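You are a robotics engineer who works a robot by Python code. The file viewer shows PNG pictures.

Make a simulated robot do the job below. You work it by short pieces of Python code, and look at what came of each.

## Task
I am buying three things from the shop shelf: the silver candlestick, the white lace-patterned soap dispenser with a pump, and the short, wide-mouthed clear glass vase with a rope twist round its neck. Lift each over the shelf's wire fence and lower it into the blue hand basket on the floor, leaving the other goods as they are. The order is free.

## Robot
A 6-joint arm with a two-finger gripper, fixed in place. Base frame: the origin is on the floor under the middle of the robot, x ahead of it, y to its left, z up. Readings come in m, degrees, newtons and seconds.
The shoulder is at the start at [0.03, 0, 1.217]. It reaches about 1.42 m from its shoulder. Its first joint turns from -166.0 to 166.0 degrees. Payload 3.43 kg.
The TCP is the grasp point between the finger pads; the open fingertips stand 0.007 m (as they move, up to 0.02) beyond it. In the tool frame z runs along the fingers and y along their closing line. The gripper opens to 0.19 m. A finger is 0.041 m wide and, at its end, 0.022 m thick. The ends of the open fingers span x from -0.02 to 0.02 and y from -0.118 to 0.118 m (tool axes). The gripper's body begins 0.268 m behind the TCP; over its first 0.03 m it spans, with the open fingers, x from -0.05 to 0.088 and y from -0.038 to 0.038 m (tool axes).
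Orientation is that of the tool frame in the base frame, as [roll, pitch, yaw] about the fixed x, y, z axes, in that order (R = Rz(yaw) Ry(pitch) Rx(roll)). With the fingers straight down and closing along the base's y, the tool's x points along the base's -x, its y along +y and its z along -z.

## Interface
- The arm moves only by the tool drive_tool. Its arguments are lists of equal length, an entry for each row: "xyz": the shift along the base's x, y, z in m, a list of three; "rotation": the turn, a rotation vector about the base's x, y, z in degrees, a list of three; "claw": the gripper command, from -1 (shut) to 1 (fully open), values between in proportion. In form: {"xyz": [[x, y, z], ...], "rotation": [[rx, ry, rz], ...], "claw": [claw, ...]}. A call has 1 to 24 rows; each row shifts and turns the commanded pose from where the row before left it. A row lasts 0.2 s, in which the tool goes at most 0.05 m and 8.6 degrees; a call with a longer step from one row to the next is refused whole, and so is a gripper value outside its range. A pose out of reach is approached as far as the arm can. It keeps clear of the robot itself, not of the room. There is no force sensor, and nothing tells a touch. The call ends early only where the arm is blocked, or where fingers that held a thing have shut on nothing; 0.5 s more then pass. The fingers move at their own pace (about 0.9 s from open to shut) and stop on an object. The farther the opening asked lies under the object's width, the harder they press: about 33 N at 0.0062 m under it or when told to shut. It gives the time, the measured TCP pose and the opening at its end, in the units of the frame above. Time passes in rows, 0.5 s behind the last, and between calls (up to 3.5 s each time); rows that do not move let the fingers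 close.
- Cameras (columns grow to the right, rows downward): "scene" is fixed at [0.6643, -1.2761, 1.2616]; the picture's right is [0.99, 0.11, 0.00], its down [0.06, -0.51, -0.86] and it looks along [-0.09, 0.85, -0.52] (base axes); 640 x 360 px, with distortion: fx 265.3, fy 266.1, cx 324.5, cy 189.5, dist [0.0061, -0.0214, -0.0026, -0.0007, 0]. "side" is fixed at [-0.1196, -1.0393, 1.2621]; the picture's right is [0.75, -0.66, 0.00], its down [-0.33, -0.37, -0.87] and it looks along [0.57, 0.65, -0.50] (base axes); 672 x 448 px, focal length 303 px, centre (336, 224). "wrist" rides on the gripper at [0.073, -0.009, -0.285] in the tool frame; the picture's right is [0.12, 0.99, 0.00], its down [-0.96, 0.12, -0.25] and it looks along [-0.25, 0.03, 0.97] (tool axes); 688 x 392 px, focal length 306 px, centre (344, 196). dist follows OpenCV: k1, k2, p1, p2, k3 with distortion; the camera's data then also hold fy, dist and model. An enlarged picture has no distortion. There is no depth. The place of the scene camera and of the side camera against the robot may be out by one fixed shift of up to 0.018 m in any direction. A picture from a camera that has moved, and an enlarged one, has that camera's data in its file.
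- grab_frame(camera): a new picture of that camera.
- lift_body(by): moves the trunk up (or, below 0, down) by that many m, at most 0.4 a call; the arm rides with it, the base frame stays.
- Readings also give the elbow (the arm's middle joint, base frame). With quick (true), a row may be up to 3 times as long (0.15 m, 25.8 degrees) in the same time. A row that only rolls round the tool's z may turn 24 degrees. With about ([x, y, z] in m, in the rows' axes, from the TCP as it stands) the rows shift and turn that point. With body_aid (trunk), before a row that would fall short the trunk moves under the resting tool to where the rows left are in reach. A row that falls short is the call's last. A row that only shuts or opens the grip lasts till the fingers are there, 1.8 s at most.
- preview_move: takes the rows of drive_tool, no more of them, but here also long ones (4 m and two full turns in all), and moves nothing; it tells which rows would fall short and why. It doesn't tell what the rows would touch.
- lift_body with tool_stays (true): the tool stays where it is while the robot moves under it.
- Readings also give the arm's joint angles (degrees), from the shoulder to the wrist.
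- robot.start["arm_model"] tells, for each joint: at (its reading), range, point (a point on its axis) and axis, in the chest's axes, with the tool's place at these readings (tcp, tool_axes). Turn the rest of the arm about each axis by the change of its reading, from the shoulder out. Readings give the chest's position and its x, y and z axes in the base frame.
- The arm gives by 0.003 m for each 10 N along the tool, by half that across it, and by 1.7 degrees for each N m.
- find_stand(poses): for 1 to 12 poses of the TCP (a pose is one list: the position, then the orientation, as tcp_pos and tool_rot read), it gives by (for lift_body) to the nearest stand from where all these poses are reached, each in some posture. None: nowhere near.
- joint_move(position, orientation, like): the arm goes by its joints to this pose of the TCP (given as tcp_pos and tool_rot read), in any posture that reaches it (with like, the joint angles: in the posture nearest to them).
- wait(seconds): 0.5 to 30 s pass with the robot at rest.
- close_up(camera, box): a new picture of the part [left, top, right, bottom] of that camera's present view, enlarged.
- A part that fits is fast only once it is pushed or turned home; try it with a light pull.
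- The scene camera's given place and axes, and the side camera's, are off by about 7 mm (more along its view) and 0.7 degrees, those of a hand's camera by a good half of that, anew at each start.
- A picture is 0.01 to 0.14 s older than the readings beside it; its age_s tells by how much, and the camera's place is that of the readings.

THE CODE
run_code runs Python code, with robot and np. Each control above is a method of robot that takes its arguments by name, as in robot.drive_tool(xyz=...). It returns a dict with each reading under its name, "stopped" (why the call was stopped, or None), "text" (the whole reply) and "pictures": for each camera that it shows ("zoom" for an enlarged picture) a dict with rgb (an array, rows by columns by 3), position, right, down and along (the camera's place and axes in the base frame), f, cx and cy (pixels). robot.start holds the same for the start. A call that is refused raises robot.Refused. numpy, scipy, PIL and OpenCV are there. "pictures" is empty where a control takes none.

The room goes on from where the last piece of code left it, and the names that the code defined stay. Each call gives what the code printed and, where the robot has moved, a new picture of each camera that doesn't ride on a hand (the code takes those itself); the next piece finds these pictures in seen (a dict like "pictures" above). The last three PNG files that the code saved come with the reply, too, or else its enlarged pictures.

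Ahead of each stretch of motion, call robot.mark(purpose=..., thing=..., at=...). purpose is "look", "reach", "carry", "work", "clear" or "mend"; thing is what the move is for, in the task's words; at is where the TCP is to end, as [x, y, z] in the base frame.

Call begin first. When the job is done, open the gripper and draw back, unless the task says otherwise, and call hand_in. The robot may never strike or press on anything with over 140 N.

Request:
begin()

```text
The code runs in /workdir/runs/start0.
time: 0.0
tcp_pos: [0.4956, 0.1181, 1.2713]
tool_rot: [-179.9, 0.1, 180.0]
opening: 0.1902
joint angles: [-14.3, 1.5, 0.0, 107.6, 0.0, 70.9, 14.3]
elbow: [0.0879, 0.0127, 1.7852]
trunk travel left (down, up): [-0.194, 0.246]
chest position: [0.0008, 0.0009, 1.2168]
chest axes: [[1.0, -0.0002, -0.0004], [0.0002, 1.0, 0.0], [0.0004, 0.0, 1.0]]
at 0 s; pictures: scene, side
```

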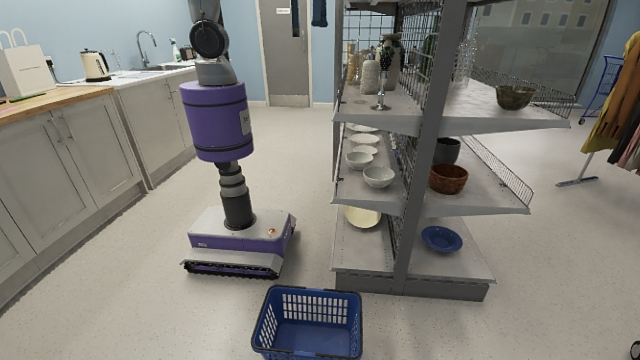

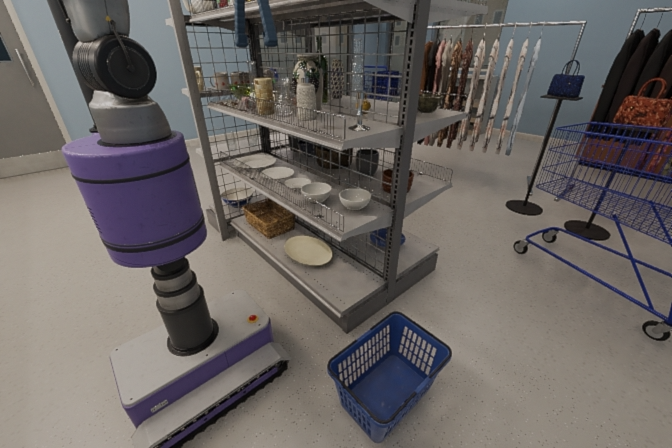

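```python
import json
from PIL import Image
print({k:v for k,v in robot.start.items() if k not in ('pictures',)})
for k,p in robot.start['pictures'].items():
    print(k,{a:b for a,b in p.items() if a!='rgb'})
def save(p,name,scale=1):
    im=Image.fromarray(np.asarray(p['rgb']).astype(np.uint8))
    if scale!=1: im=im.resize((int(im.width*scale),int(im.height*scale)),Image.LANCZOS)
    im.save(name)
w=robot.grab_frame(camera='wrist')
W0=w['pictures']['wrist']
save(W0,'w0.png',2)
z=robot.close_up(camera='side',box=[200,20,420,170]); Zs=z['pictures']['zoom']; save(Zs,'zs.png')
z=robot.close_up(camera='scene',box=[310,10,450,140]); Zc=z['pictures']['zoom']; save(Zc,'zc.png')
print({a:b for a,b in Zs.items() if a!='rgb'},Zs['rgb'].shape)
```

```text
{'stopped': None, 'text': 'time: 0.0\ntcp_pos: [0.4956, 0.1181, 1.2713]\ntool_rot: [-179.9, 0.1, 180.0]\nopening: 0.1902\njoint angles: [-14.3, 1.5, 0.0, 107.6, 0.0, 70.9, 14.3]\nelbow: [0.0879, 0.0127, 1.7852]\ntrunk travel left (down, up): [-0.194, 0.246]\nchest position: [0.0008, 0.0009, 1.2168]\nchest axes: [[1.0, -0.0002, -0.0004], [0.0002, 1.0, 0.0], [0.0004, 0.0, 1.0]]', 'time': 0.0, 'tcp_pos': [0.4956, 0.1181, 1.2713], 'tool_rot': [-179.9, 0.1, 180.0], 'opening': 0.1902, 'joint angles': [-14.3, 1.5, 0.0, 107.6, 0.0, 70.9, 14.3], 'elbow': [0.0879, 0.0127, 1.7852], 'trunk travel left (down, up)': [-0.194, 0.246], 'chest position': [0.0008, 0.0009, 1.2168], 'chest axes': [[1.0, -0.0002, -0.0004], [0.0002, 1.0, 0.0], [0.0004, 0.0, 1.0]], 'arm_model': {'at': [-14.28, 1.51, 0.0, 107.64, 0.0, 70.86, 14.29], 'range': [[-164.0, 164.0], [-84.0, 118.0], [0.0, 0.0], [2.0, 147.0], [-164.0, 164.0], [-115.0, 115.0], [-172.0, 172.0]], 'point': [[0.0295, 0.0, -0.1765], [0.0295, 0.0, 0.0015], [0.0337, 0.0011, 0.1725], [0.0873, 0.0147, 0.5702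], [0.2276, 0.0505, 0.5676], [0.4954, 0.1186, 0.4718], [0.4954, 0.1186, 0.4018]], 'axis': [[0.0004, 0.0, -1.0], [-0.2467, 0.9691, -0.0001], [0.0, 0.0, 0.0], [-0.2467, 0.9691, -0.0001], [0.9156, 0.2331, -0.3276], [-0.2467, 0.9691, -0.0001], [0.0004, 0.0, -1.0]], 'slides': [False, False, False, False, False, False, False], 'tcp': [0.4955, 0.1186, 0.0568], 'tool_axes': [[-1.0, 0.0001, -0.0004], [0.0001, 1.0, 0.0], [0.0004, 0.0, -1.0]]}}
scene {'position': array([ 0.6643, -1.2761,  1.2616]), 'right': array([0.9943, 0.1069, 0.    ]), 'down': array([ 0.0553, -0.5142, -0.8559]), 'along': array([-0.0915,  0.851 , -0.5172]), 'f': 265.3, 'cx': 324.5, 'cy': 189.5, 'fy': 266.1, 'dist': array([ 0.0061, -0.0214, -0.0026, -0.0007,  0.    ]), 'model': 'radial', 'age_s': 0.02}
wrist {'position': array([0.4239, 0.108 , 1.556 ]), 'right': array([-1.187e-01,  9.929e-01,  1.000e-04]), 'down': array([0.9622, 0.1149, 0.247 ]), 'along': array([ 0.2451,  0.0294, -0.969 ]), 'f': 306.5, 'cx': 344.0, 'cy': 196.0, 'age_s': 0.031}
side {'position': array([-0.1196, -1.0393,  1.2621]), 'right': array([ 0.7513, -0.66  ,  0.    ]), 'down': array([-0.3287, -0.3741, -0.8672]), 'along': array([ 0.5723,  0.6515, -0.498 ]), 'f': 303.0, 'cx': 336.0, 'cy': 224.0, 'age_s': 0.024}
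{'position': array([-0.1196, -1.0393,  1.2621]), 'right': array([ 0.7513, -0.66  ,  0.    ]), 'down': array([-0.3287, -0.3741, -0.8672]), 'along': array([ 0.5723,  0.6515, -0.498 ]), 'f': 905.0, 'cx': 413.7, 'cy': 609.3, 'age_s': 0.024} (448, 672, 3)
at 0 s; pictures: w0.png, zs.png, zc.png
```

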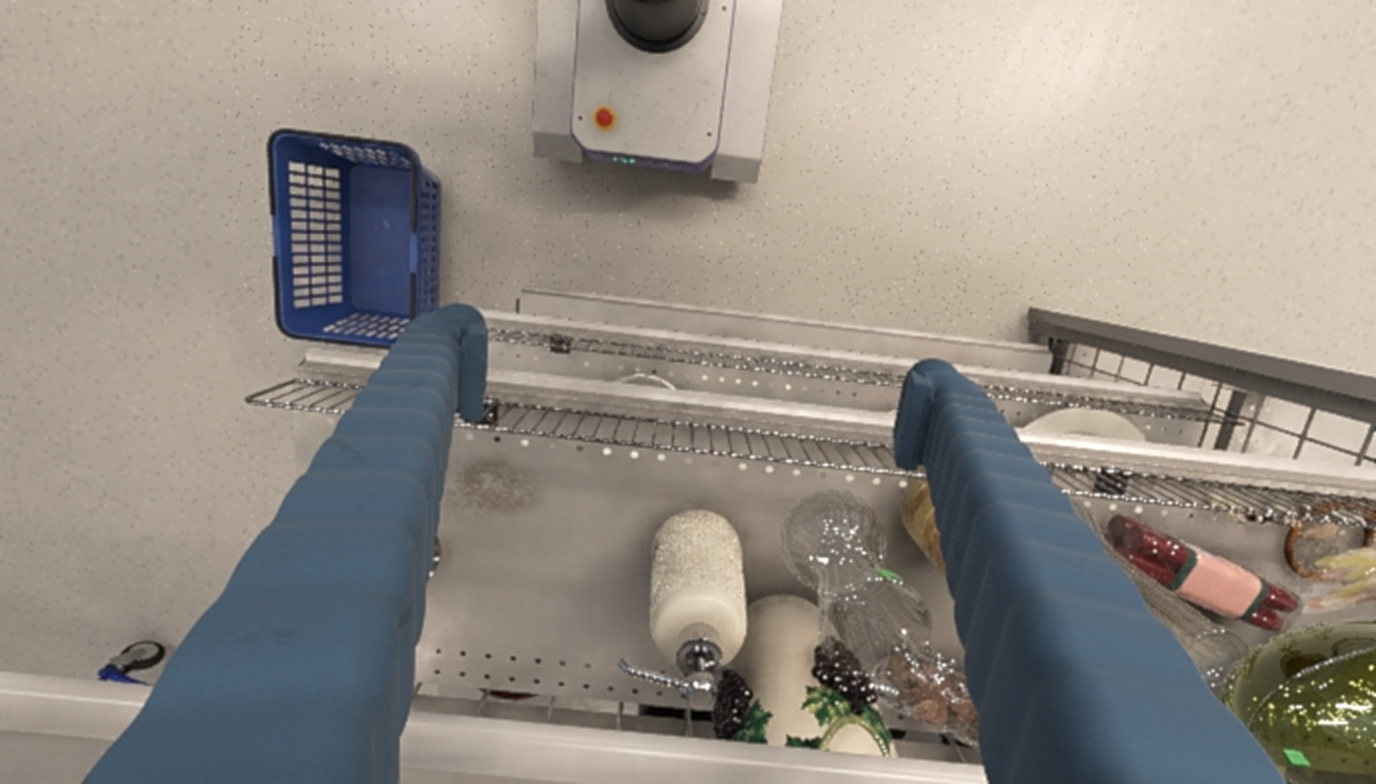

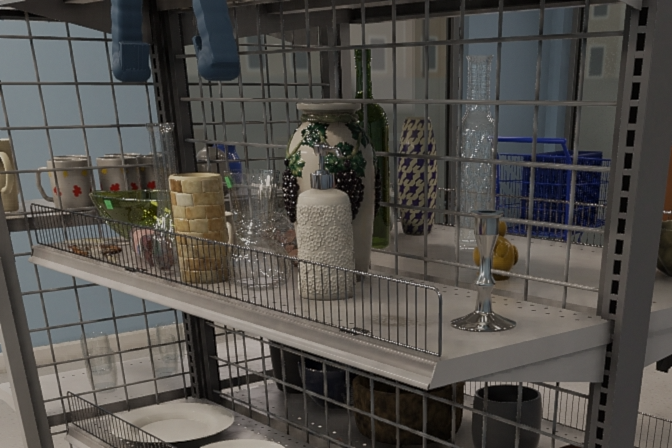

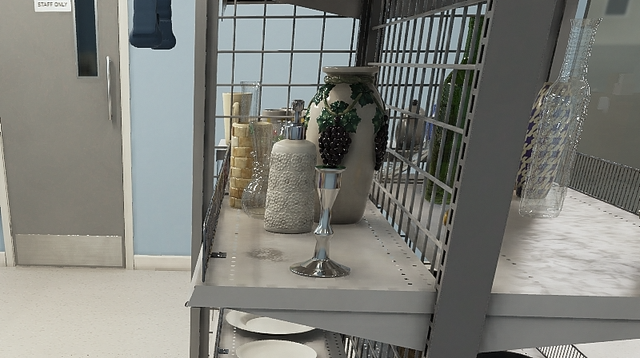

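```python
def zoom(cam,box,name,scale=2):
    z=robot.close_up(camera=cam,box=box)['pictures']['zoom']; save(z,name,scale); return z
Za=zoom('side',[255,55,325,125],'a.png')
Zb=zoom('wrist',[360,225,520,392],'b.png')
Zc2=zoom('scene',[340,35,410,115],'c.png')
```

```text
at 0 s; pictures: a.png, b.png, c.png
```

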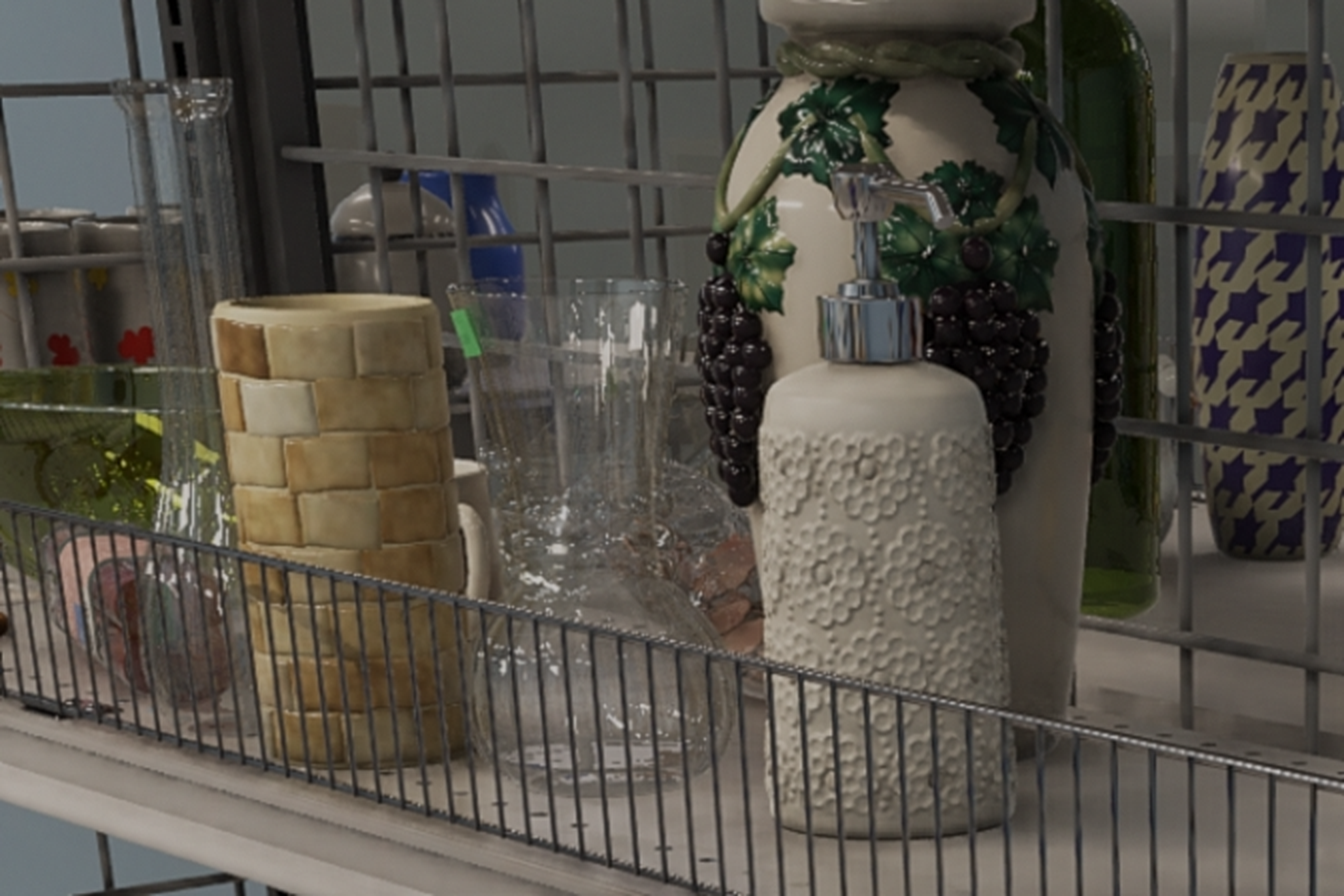

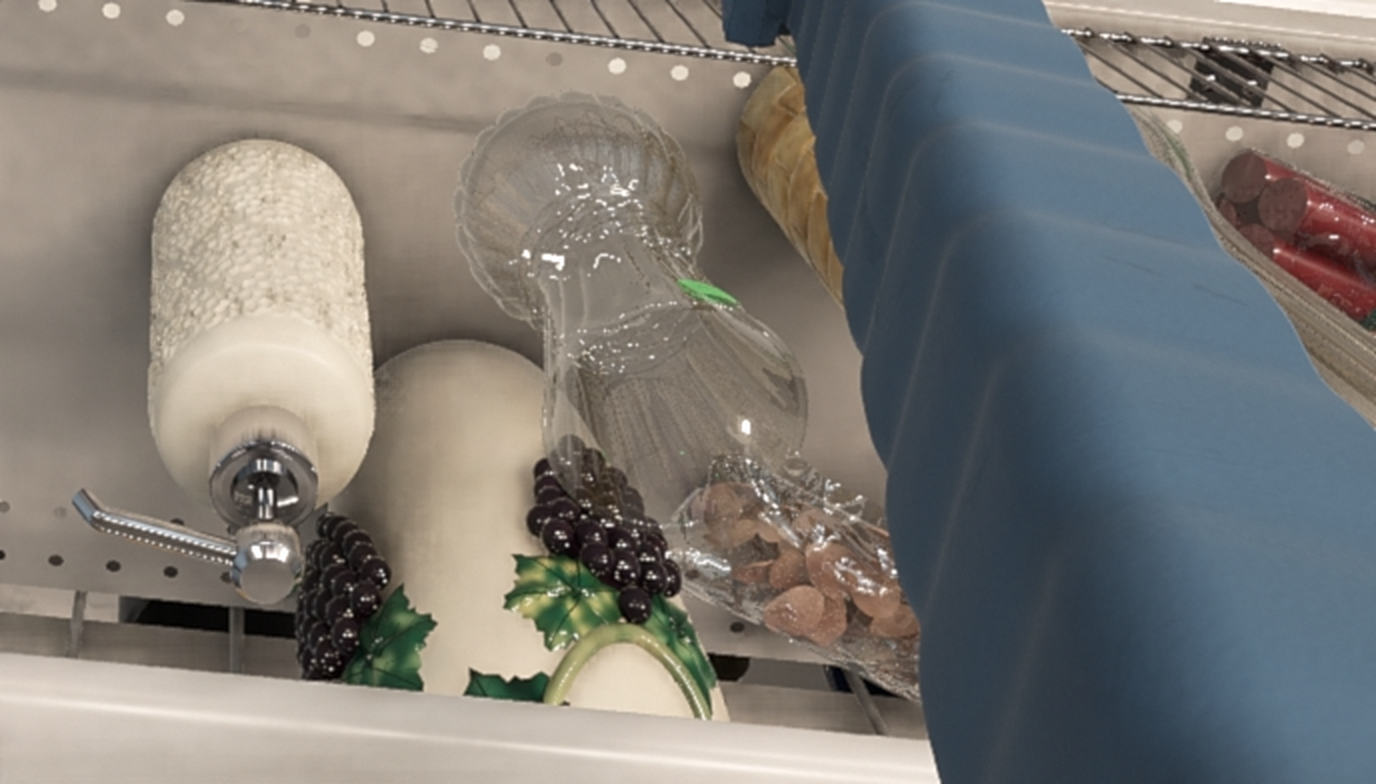

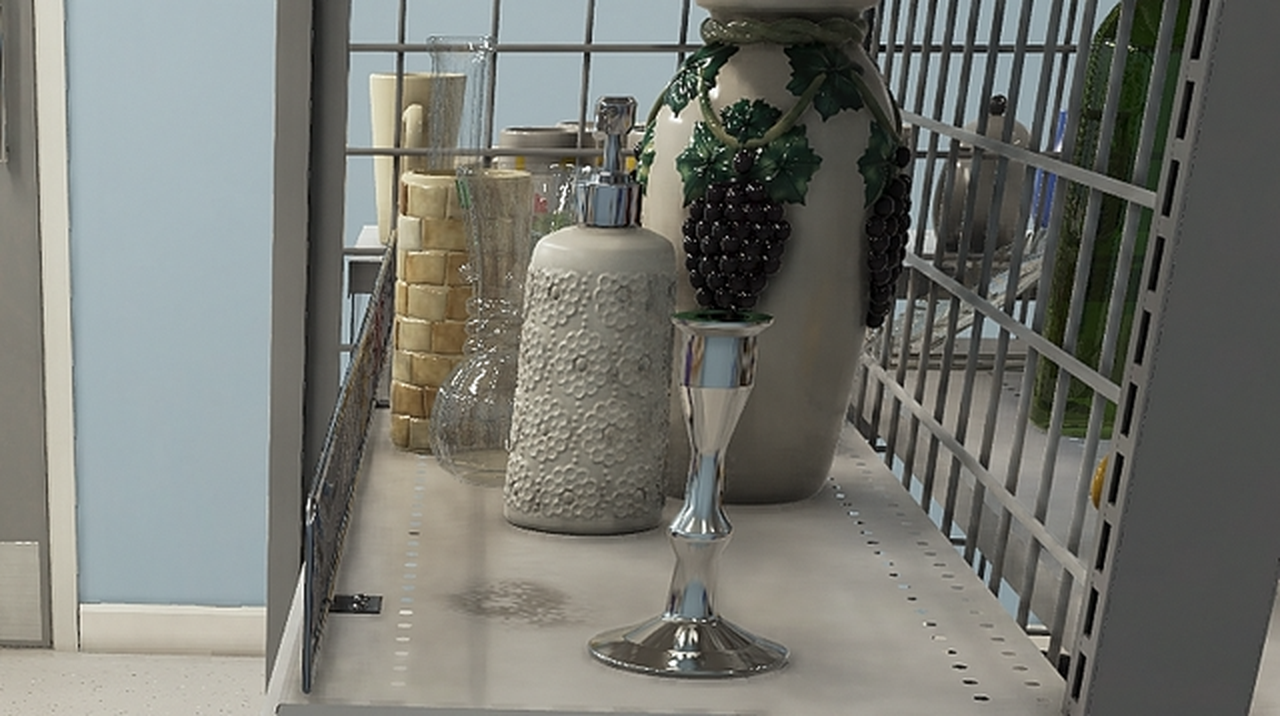

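```python
import cv2
def ray(p,u,v,s=1):
    u=u/s; v=v/s
    fx=p['f']; fy=p.get('fy',fx)
    if 'dist' in p and p['dist'] is not None:
        K=np.array([[fx,0,p['cx']],[0,fy,p['cy']],[0,0,1]])
        x,y=cv2.undistortPoints(np.array([[[u,v]]],float),K,np.array(p['dist'],float))[0,0]
    else:
        x=(u-p['cx'])/fx; y=(v-p['cy'])/fy
    d=x*np.array(p['right'])+y*np.array(p['down'])+np.array(p['along'])
    return np.array(p['position'],float),d/np.linalg.norm(d)
def tri(*rs):
    A=np.zeros((3,3));b=np.zeros(3)
    for o,d in rs:
        M=np.eye(3)-np.outer(d,d);A+=M;b+=M@o
    X=np.linalg.solve(A,b)
    return X.round(4),[round(float(np.linalg.norm(np.cross(X-o,d))),4) for o,d in rs]
def onz(r,z):
    o,d=r; return (o+d*(z-o[2])/d[2]).round(4)
def onax(r,ax,val):
    o,d=r; return (o+d*(val-o[ax])/d[ax]).round(4)
def proj(p,X,s=1):
    X=np.atleast_2d(np.array(X,float))-np.array(p['position'])
    c=np.stack([X@np.array(p['right']),X@np.array(p['down']),X@np.array(p['along'])],1)
    fx=p['f']; fy=p.get('fy',fx)
    K=np.array([[fx,0,p['cx']],[0,fy,p['cy']],[0,0,1]])
    uv=cv2.projectPoints(c,np.zeros(3),np.zeros(3),K,np.array(p.get('dist',np.zeros(5)),float))[0][:,0]
    return uv*s
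for Z in (Za,Zb,Zc2): print({a:b for a,b in Z.items() if a!='rgb'},Z['rgb'].shape)
print('pump top',tri(ray(Za,860,168,2),ray(Zb,268,566,2),ray(Zc2,617,98,2)))
print('spout tip',tri(ray(Za,948,224,2),ray(Zb,78,492,2)))
print('collar top',tri(ray(Za,868,292,2),ray(Zb,264,484,2),ray(Zc2,610,180,2)))
print('green tag',tri(ray(Za,465,333,2),ray(Zb,707,293,2),ray(Zc2,463,192,2)))
print('candle top',tri(ray(Zs,487,213),ray(Zc2,722,318,2)))
print('candle base',tri(ray(Zs,483,323),ray(Zc2,688,650,2)))
print('shelf corner',tri(ray(Zs,430,389),ray(Zc,186,305)))
print('fence top corner',tri(ray(Zs,440,290),ray(Zc2,311,503,2),ray(W0,247,400,2)))
print('fence bot corner',tri(ray(Zs,440,355),ray(Zc2,306,692,2),ray(W0,298,380,2)))
Zd=zoom('side',[160,0,440,100],'a.png')
Ze=zoom('side',[310,295,470,448],'b.png')
Zf=zoom('scene',[235,275,385,360],'c.png')
```

```text
{'position': array([-0.1196, -1.0393,  1.2621]), 'right': array([ 0.7513, -0.66  ,  0.    ]), 'down': array([-0.3287, -0.3741, -0.8672]), 'along': array([ 0.5723,  0.6515, -0.498 ]), 'f': 1939.2, 'cx': 630.4, 'cy': 1081.6, 'age_s': 0.024} (448, 672, 3)
{'position': array([0.4239, 0.108 , 1.556 ]), 'right': array([-1.187e-01,  9.929e-01,  1.000e-04]), 'down': array([0.9622, 0.1149, 0.247 ]), 'along': array([ 0.2451,  0.0294, -0.969 ]), 'f': 719.4, 'cx': 118.7, 'cy': -68.1, 'age_s': 0.031} (392, 688, 3)
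{'position': array([ 0.6643, -1.2761,  1.2616]), 'right': array([0.9943, 0.1069, 0.    ]), 'down': array([ 0.0553, -0.5142, -0.8559]), 'along': array([-0.0915,  0.851 , -0.5172]), 'f': 1196.8, 'cx': 92.1, 'cy': 692.5, 'age_s': 0.02} (358, 640, 3)
pump top (array([0.7379, 0.1505, 1.1909]), [0.0076, 0.007, 0.0008])
spout tip (array([0.7302, 0.0912, 1.1769]), [0.0069, 0.0069])
collar top (array([0.7381, 0.1499, 1.1533]), [0.008, 0.0069, 0.0013])
green tag (array([0.6608, 0.2864, 1.1371]), [0.0079, 0.0065, 0.0021])
candle top (array([ 0.7722, -0.165 ,  1.1257]), [0.0006, 0.0006])
candle base (array([ 0.773 , -0.1646,  0.9888]), [0.0013, 0.0013])
shelf corner (array([ 0.5839, -0.2673,  0.9588]), [0.0001, 0.0001])
fence top corner (array([ 0.6061, -0.2486,  1.0617]), [0.0071, 0.0017, 0.0077])
fence bot corner (array([ 0.6063, -0.2508,  0.9872]), [0.0073, 0.0004, 0.0071])
at 0 s; pictures: a.png, b.png, c.png
```

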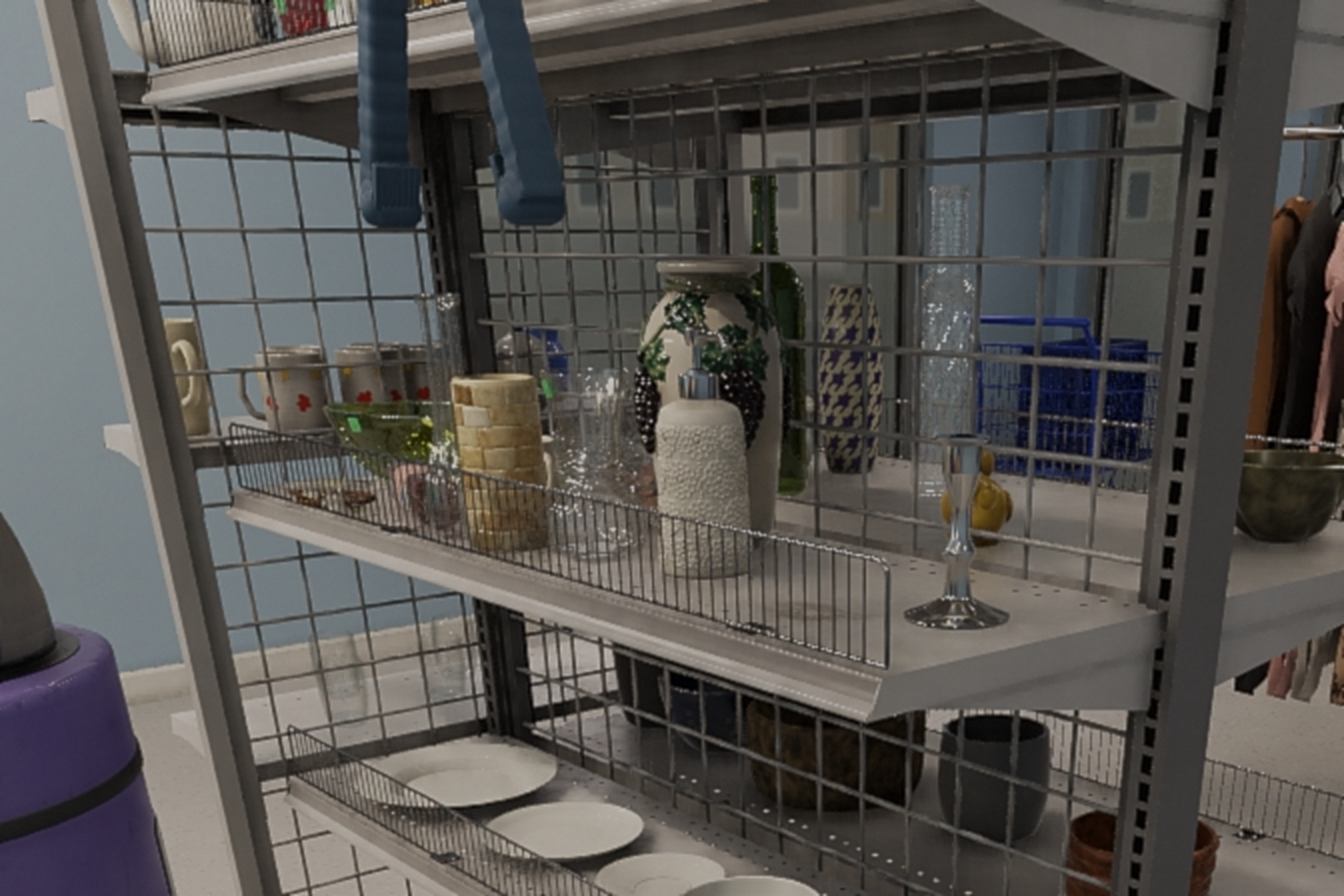

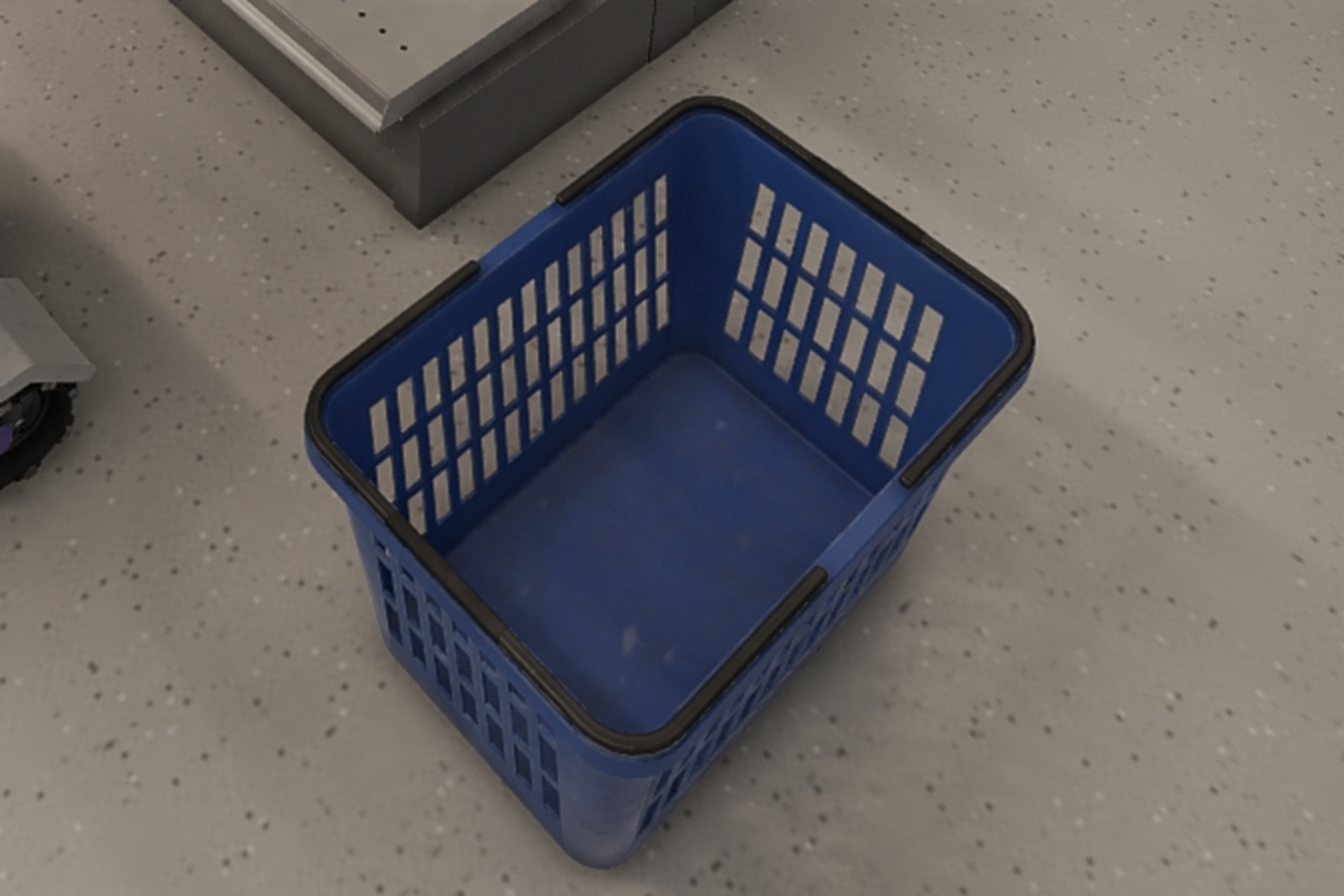

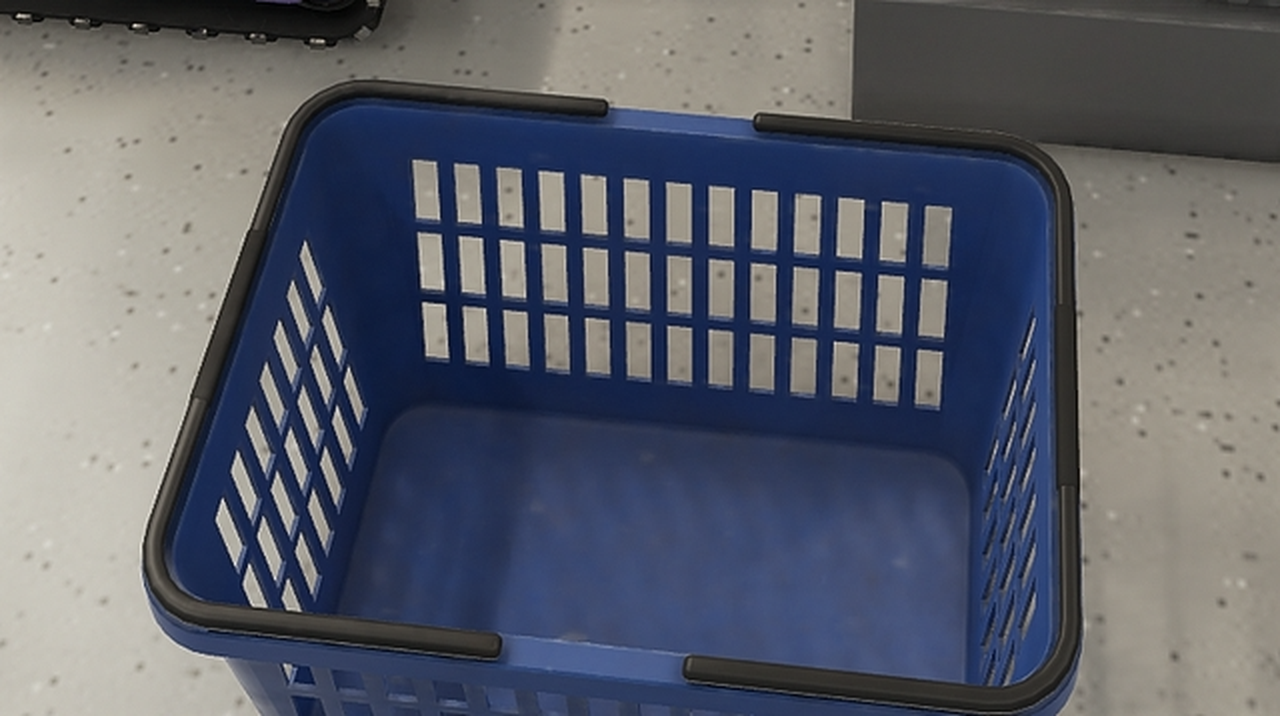

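```python
Zg=zoom('side',[215,0,300,56],'a.png')
Zh=zoom('scene',[280,0,365,48],'b.png')
Zi=zoom('wrist',[120,40,320,180],'c.png')
```

```text
at 0 s; pictures: a.png, b.png, c.png
```

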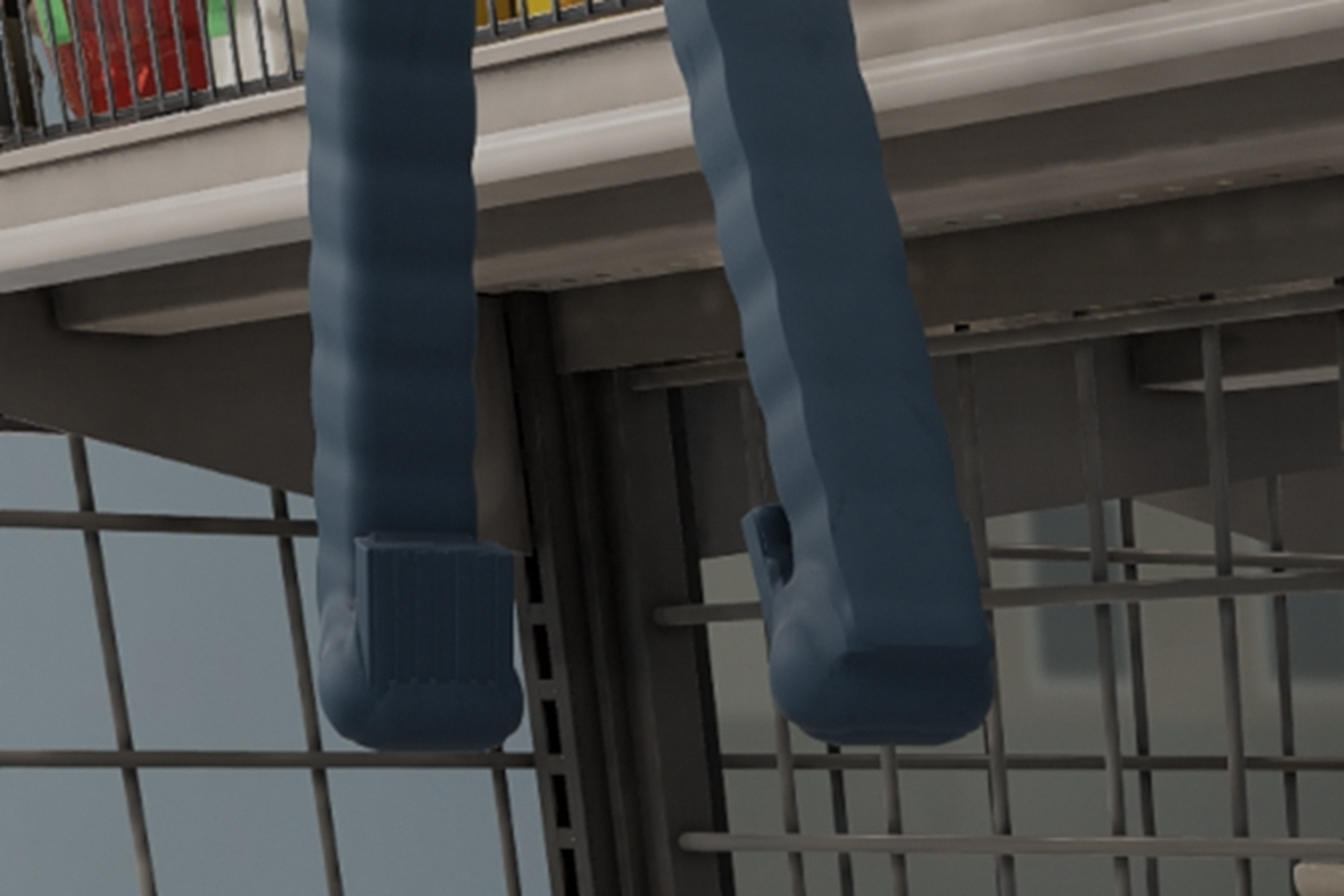

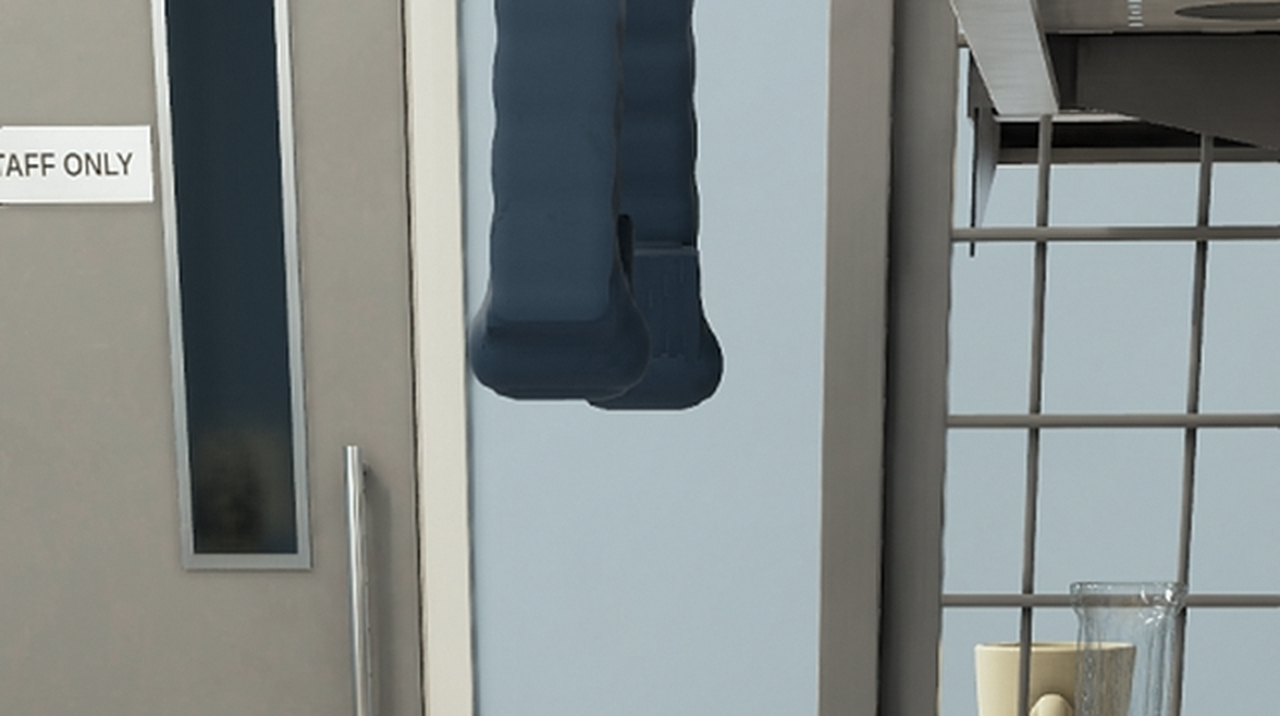

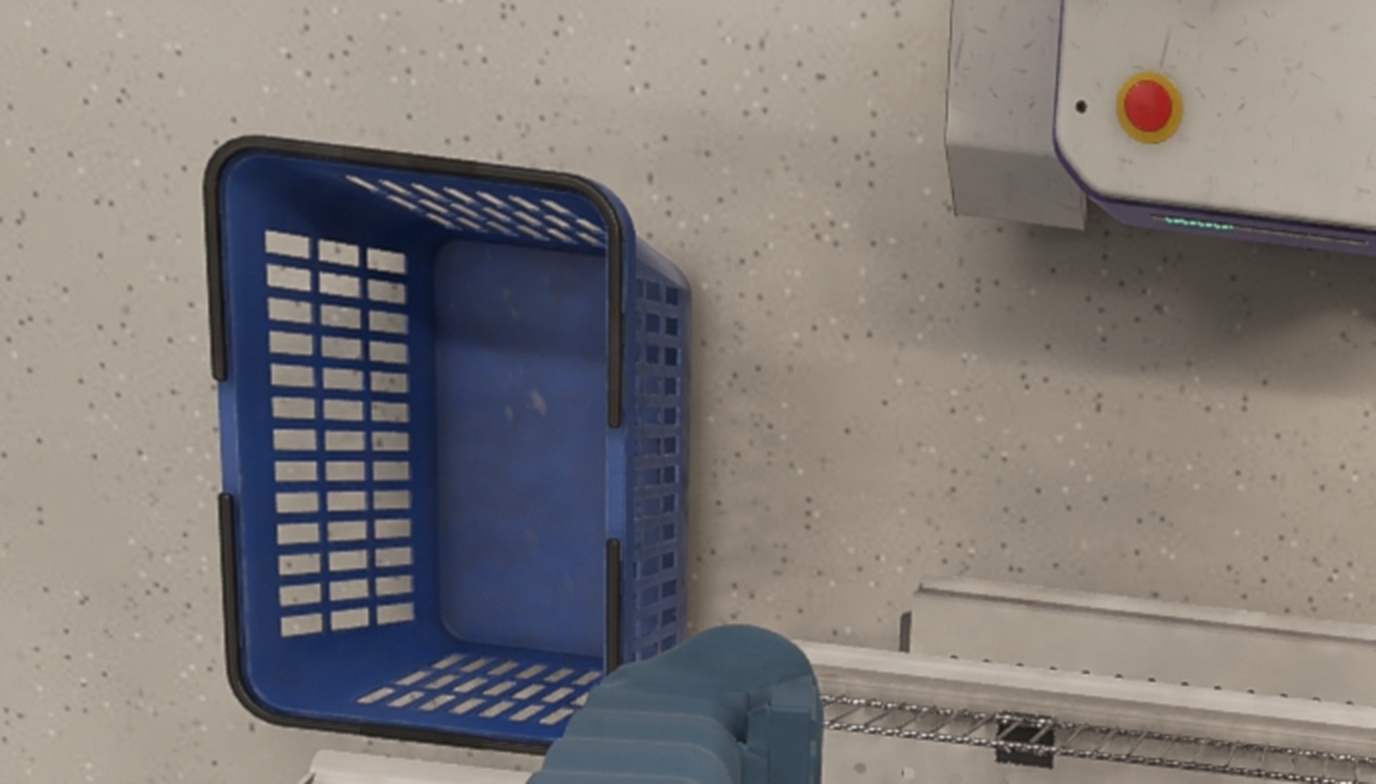

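```python
Zj=zoom('side',[215,290,305,370],'a.png')
Zk=zoom('scene',[240,205,330,280],'b.png')
Zl=zoom('wrist',[200,130,500,260],'c.png')
```

```text
at 0 s; pictures: a.png, b.png, c.png
```

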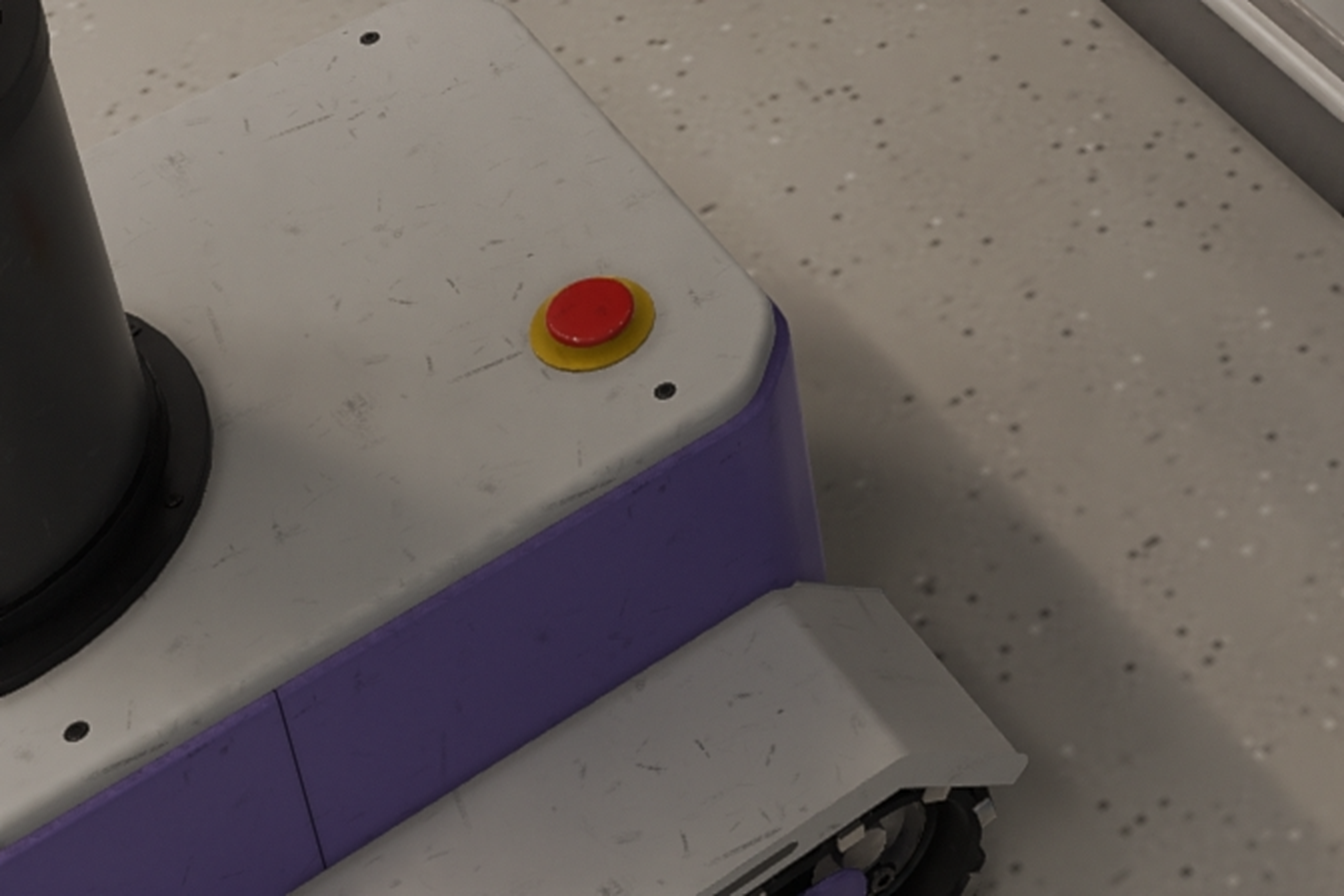

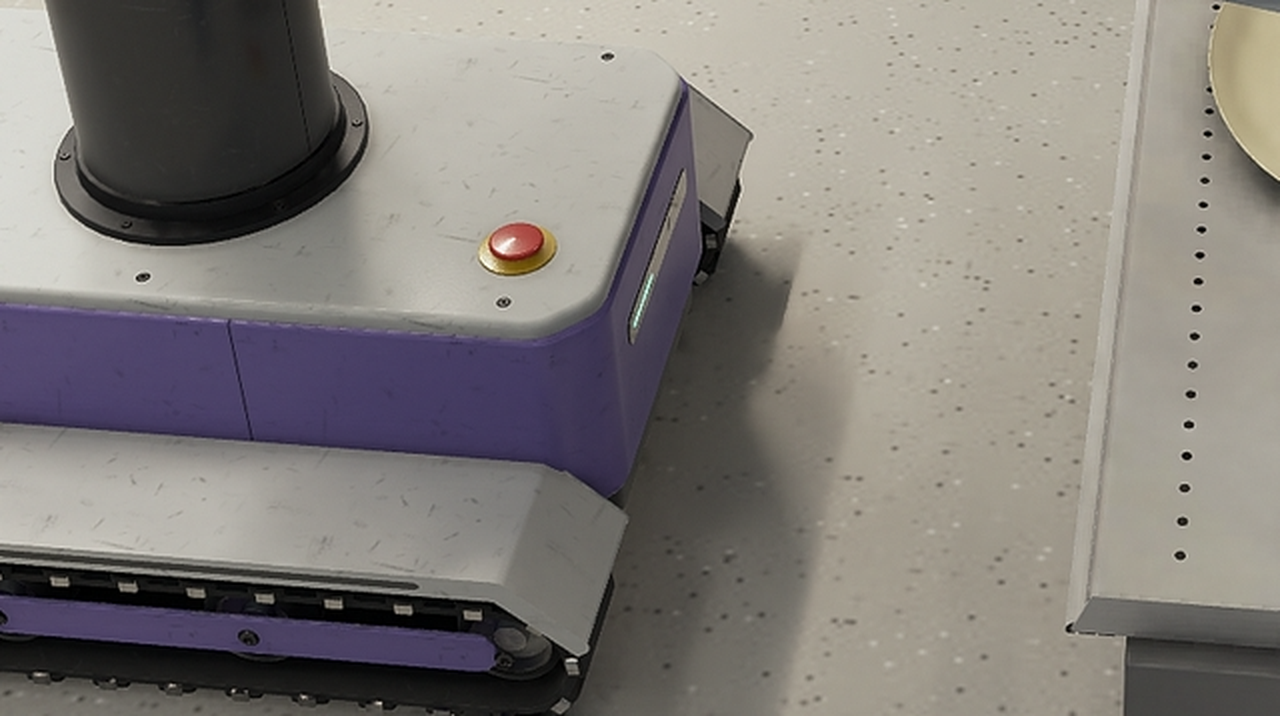

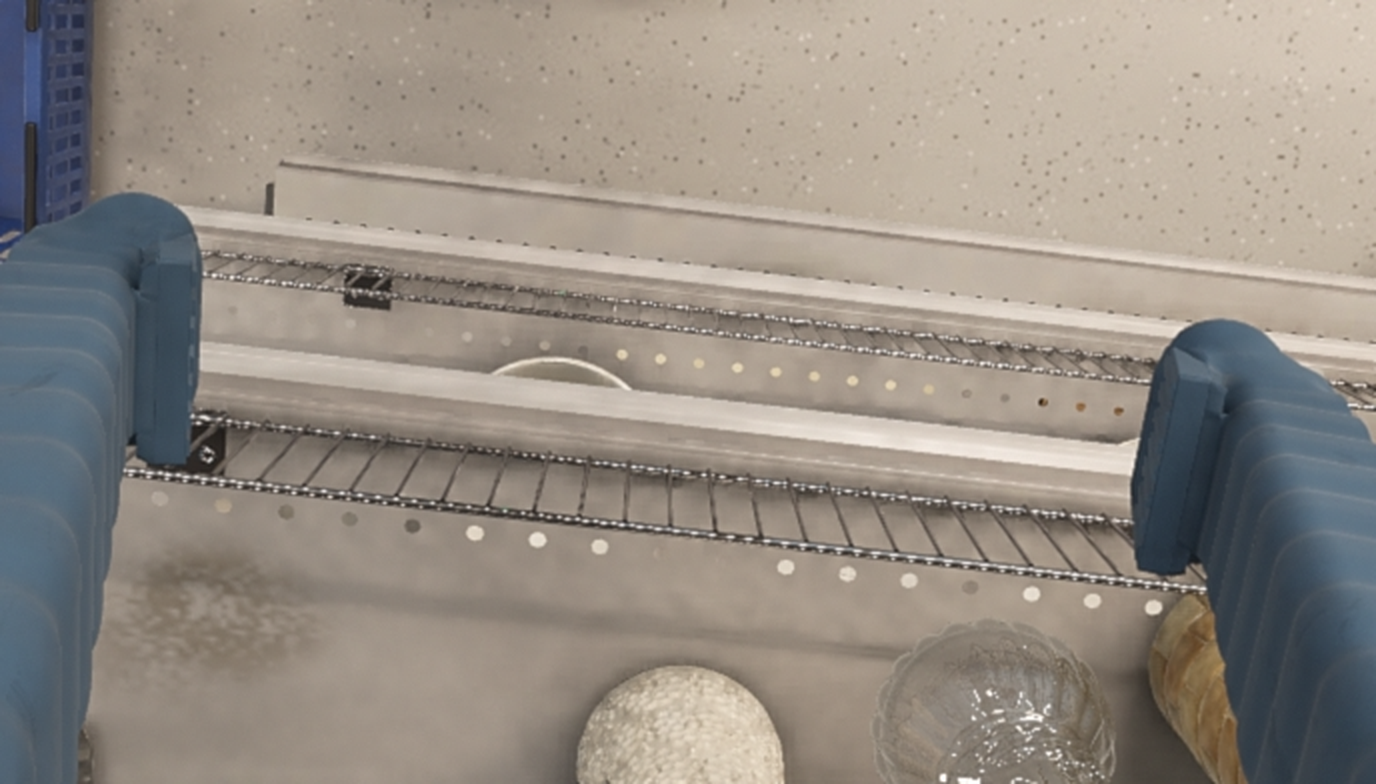

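```python
from scipy.spatial.transform import Rotation as Rot
from scipy.optimize import least_squares
def Rof(rpy): return Rot.from_euler('xyz',rpy,degrees=True).as_matrix()
SC=robot.start['pictures']['scene']; SD=robot.start['pictures']['side']
def camname(p):
    if np.allclose(p['position'],SC['position']): return 0
    if np.allclose(p['position'],SD['position']): return 1
    return 2
def corr(p,C):
    c=C[camname(p)]
    B=np.stack([p['right'],p['down'],p['along']],1)
    B2=B@Rot.from_rotvec(c[3:]).as_matrix()
    q=dict(p); q['position']=np.array(p['position'])+B@c[:3]
    q['right'],q['down'],q['along']=B2.T
    return q
obs={
 'pump':[(Za,860,170),(Zb,268,566),(Zc2,617,99)],
 'spout':[(Za,948,224),(Zb,78,492)],
 'collar':[(Za,868,292),(Zb,264,484),(Zc2,610,180)],
 'tag':[(Za,465,333),(Zb,707,293),(Zc2,463,192)],
 'ftc':[(Zd,886,563),(Zc2,311,503),(W0,247,400)],
 'fbc':[(Zd,886,666),(Zc2,306,692),(W0,298,380)],
 'ctop':[(Zd,964,437),(Zc2,722,318)],
 'h1':[(Ze,478,266),(Zf,607,106),(Zi,614,427)],
 'h2':[(Ze,560,199),(Zf,755,121),(Zi,613,540)],
 'h3':[(Ze,824,572),(Zf,500,645),(Zi,219,380)],
 'h4':[(Ze,906,482),(Zf,685,667),(Zi,225,494)],
 'estop':[(Zj,590,310),(Zk,516,239),(Zi,1147,105)],
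 's1':[(Zj,665,391),(Zk,503,302),(Zi,1081,106)],
 's2':[(Zj,370,38),(Zk,607,56),(W0,709,133.5)],
 's3':[(Zj,76,732),(Zk,142,277)],
 'fl':[(Zg,428,750),(Zh,645,409)],
 'fr':[(Zg,885,745),(Zh,558,399)],
 'stain':[(Ze,629,637),(Zi,538,402)],
 'padL':[(Zg,513,548),(Zh,697,250),(Zl,1138,567)],
 'padL2':[(Zg,369,548),(Zl,1176,380)],
}
names=list(obs)
def fit(obs,extra,C0=None):
    names=list(obs)
    X0=np.array([tri(*[ray(p,u,v,2) for p,u,v in obs[n]])[0] for n in names])
    def res(x):
        C=x[:18].reshape(3,6); sh=x[18:21]; X=dict(zip(names,x[21:].reshape(-1,3)))
        r=[]
        for n in names:
            for p,u,v in obs[n]:
                e=(proj(corr(p,C),X[n],2)[0]-[u,v])/(2*p['f'])
                r+=list(e/np.hypot(0.0006,1.0/(2*p['f'])))
        for i,P in enumerate((SC,SD)):
            B=np.stack([P['right'],P['down'],P['along']],1)
            r+=list((C[i,:3]-B.T@sh)/[.005,.005,.008])+list(C[i,3:]/np.radians(.5))
        r+=list(sh/.008)
        r+=list(C[2,:3]/[.0025,.0025,.004])+list(C[2,3:]/np.radians(.3))
        r+=extra(X)
        return np.array(r)
    s=least_squares(res,np.r_[np.zeros(21),X0.ravel()],loss='soft_l1',x_scale=0.01)
    C=s.x[:18].reshape(3,6); X=dict(zip(names,s.x[21:].reshape(-1,3)))
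    print('cost',s.cost); print(np.c_[C[:,:3]*1000,np.degrees(C[:,3:])].round(2),s.x[18:21].round(4))
    for n in names: print(n,X[n].round(4),[ (proj(corr(p,C),X[n],2)[0]-[u,v]).round(1).tolist() for p,u,v in obs[n]])
    return C,X
def extra(X):
    r=[]
    r+=list((X['fl']-[.4956,.1181+.105,1.2643])/[.0015,.003,.0015])
    r+=list((X['fr']-[.4956,.1181-.105,1.2643])/[.0015,.003,.0015])
    r+=[(X['s1'][1]+X['s2'][1])/.002,(X['s1'][0]-X['s2'][0])/.001,(X['s1'][2]-X['s2'][2])/.001,(X['s1'][2]-X['s3'][2])/.001,(X['s1'][1]-X['s3'][1])/.001]
    r+=[(X['h1'][2]-X[k][2])/.001 for k in('h2','h3','h4')]
    r+=[(X['padL'][0]+X['padL2'][0]-2*.4956)/.003,(X['padL'][1]-.1181-.095)/.003]
    return r
C,X=fit(obs,extra)
```

```text
cost 14.012361102929031
[[-1.710e+00  8.030e+00  1.055e+01  4.400e-01  1.000e-01 -1.000e-02]
 [-8.040e+00  6.800e+00  3.750e+00  9.000e-02 -8.000e-02 -1.000e-01]
 [ 5.900e-01  4.200e+00  2.860e+00 -8.000e-02  5.000e-02  8.000e-02]] [-0.0032  0.0037 -0.0085]
pump [0.7364 0.1554 1.1886] [[0.8, -0.8], [0.1, 0.2], [-1.2, 1.0]]
spout [0.7278 0.096  1.1752] [[1.1, -0.7], [0.2, -0.2]]
collar [0.7367 0.1549 1.1514] [[-0.1, 0.1], [-0.0, 0.1], [-0.2, 0.1]]
tag [0.6604 0.2913 1.135 ] [[2.5, -1.6], [0.3, -0.8], [0.9, 0.2]]
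ftc [ 0.6054 -0.2417  1.058 ] [[-1.2, -1.4], [0.0, 2.5], [-0.4, 0.4]]
fbc [ 0.6057 -0.2445  0.9833] [[0.2, 2.1], [0.2, -1.5], [0.0, -0.1]]
ctop [ 0.7724 -0.1515  1.1206] [[-0.0, -0.0], [-0.0, 0.0]]
h1 [ 0.4909 -0.4596  0.2294] [[-0.1, -2.7], [-0.5, 0.9], [-0.2, -0.2]]
h2 [ 0.5744 -0.4596  0.2294] [[0.2, 1.3], [0.8, -0.9], [-0.0, -0.3]]
h3 [ 0.4912 -0.75    0.2294] [[0.3, -1.9], [-0.8, 1.0], [0.6, -0.4]]
h4 [ 0.5747 -0.75    0.2296] [[-0.3, 0.8], [0.6, -0.3], [-0.1, 0.0]]
estop [ 0.2241 -0.0815  0.2399] [[-0.3, -0.2], [-0.3, 0.2], [-0.1, 0.3]]
s1 [ 0.229  -0.1297  0.2312] [[-0.5, 1.0], [0.2, -0.3], [-0.3, 0.4]]
s2 [0.2288 0.1293 0.2311] [[-0.4, 0.4], [0.2, -0.6], [-0.2, 0.8]]
s3 [ 0.0022 -0.1299  0.231 ] [[-0.2, 0.3], [0.5, -0.9]]
fl [0.4952 0.228  1.2645] [[1.3, 1.5], [-0.7, -1.4]]
fr [0.4951 0.0125 1.2644] [[-0.1, 0.6], [0.5, -0.4]]
stain [ 0.4881 -0.6247 -0.0022] [[0.4, -0.1], [0.3, -0.4]]
padL [0.5139 0.2099 1.3067] [[-3.6, 0.5], [-0.2, 0.3], [-0.1, 0.3]]
padL2 [0.4777 0.2098 1.3058] [[-0.1, 0.0], [-0.0, 0.0]]
at 0 s; pictures: none, as the robot has not moved
```

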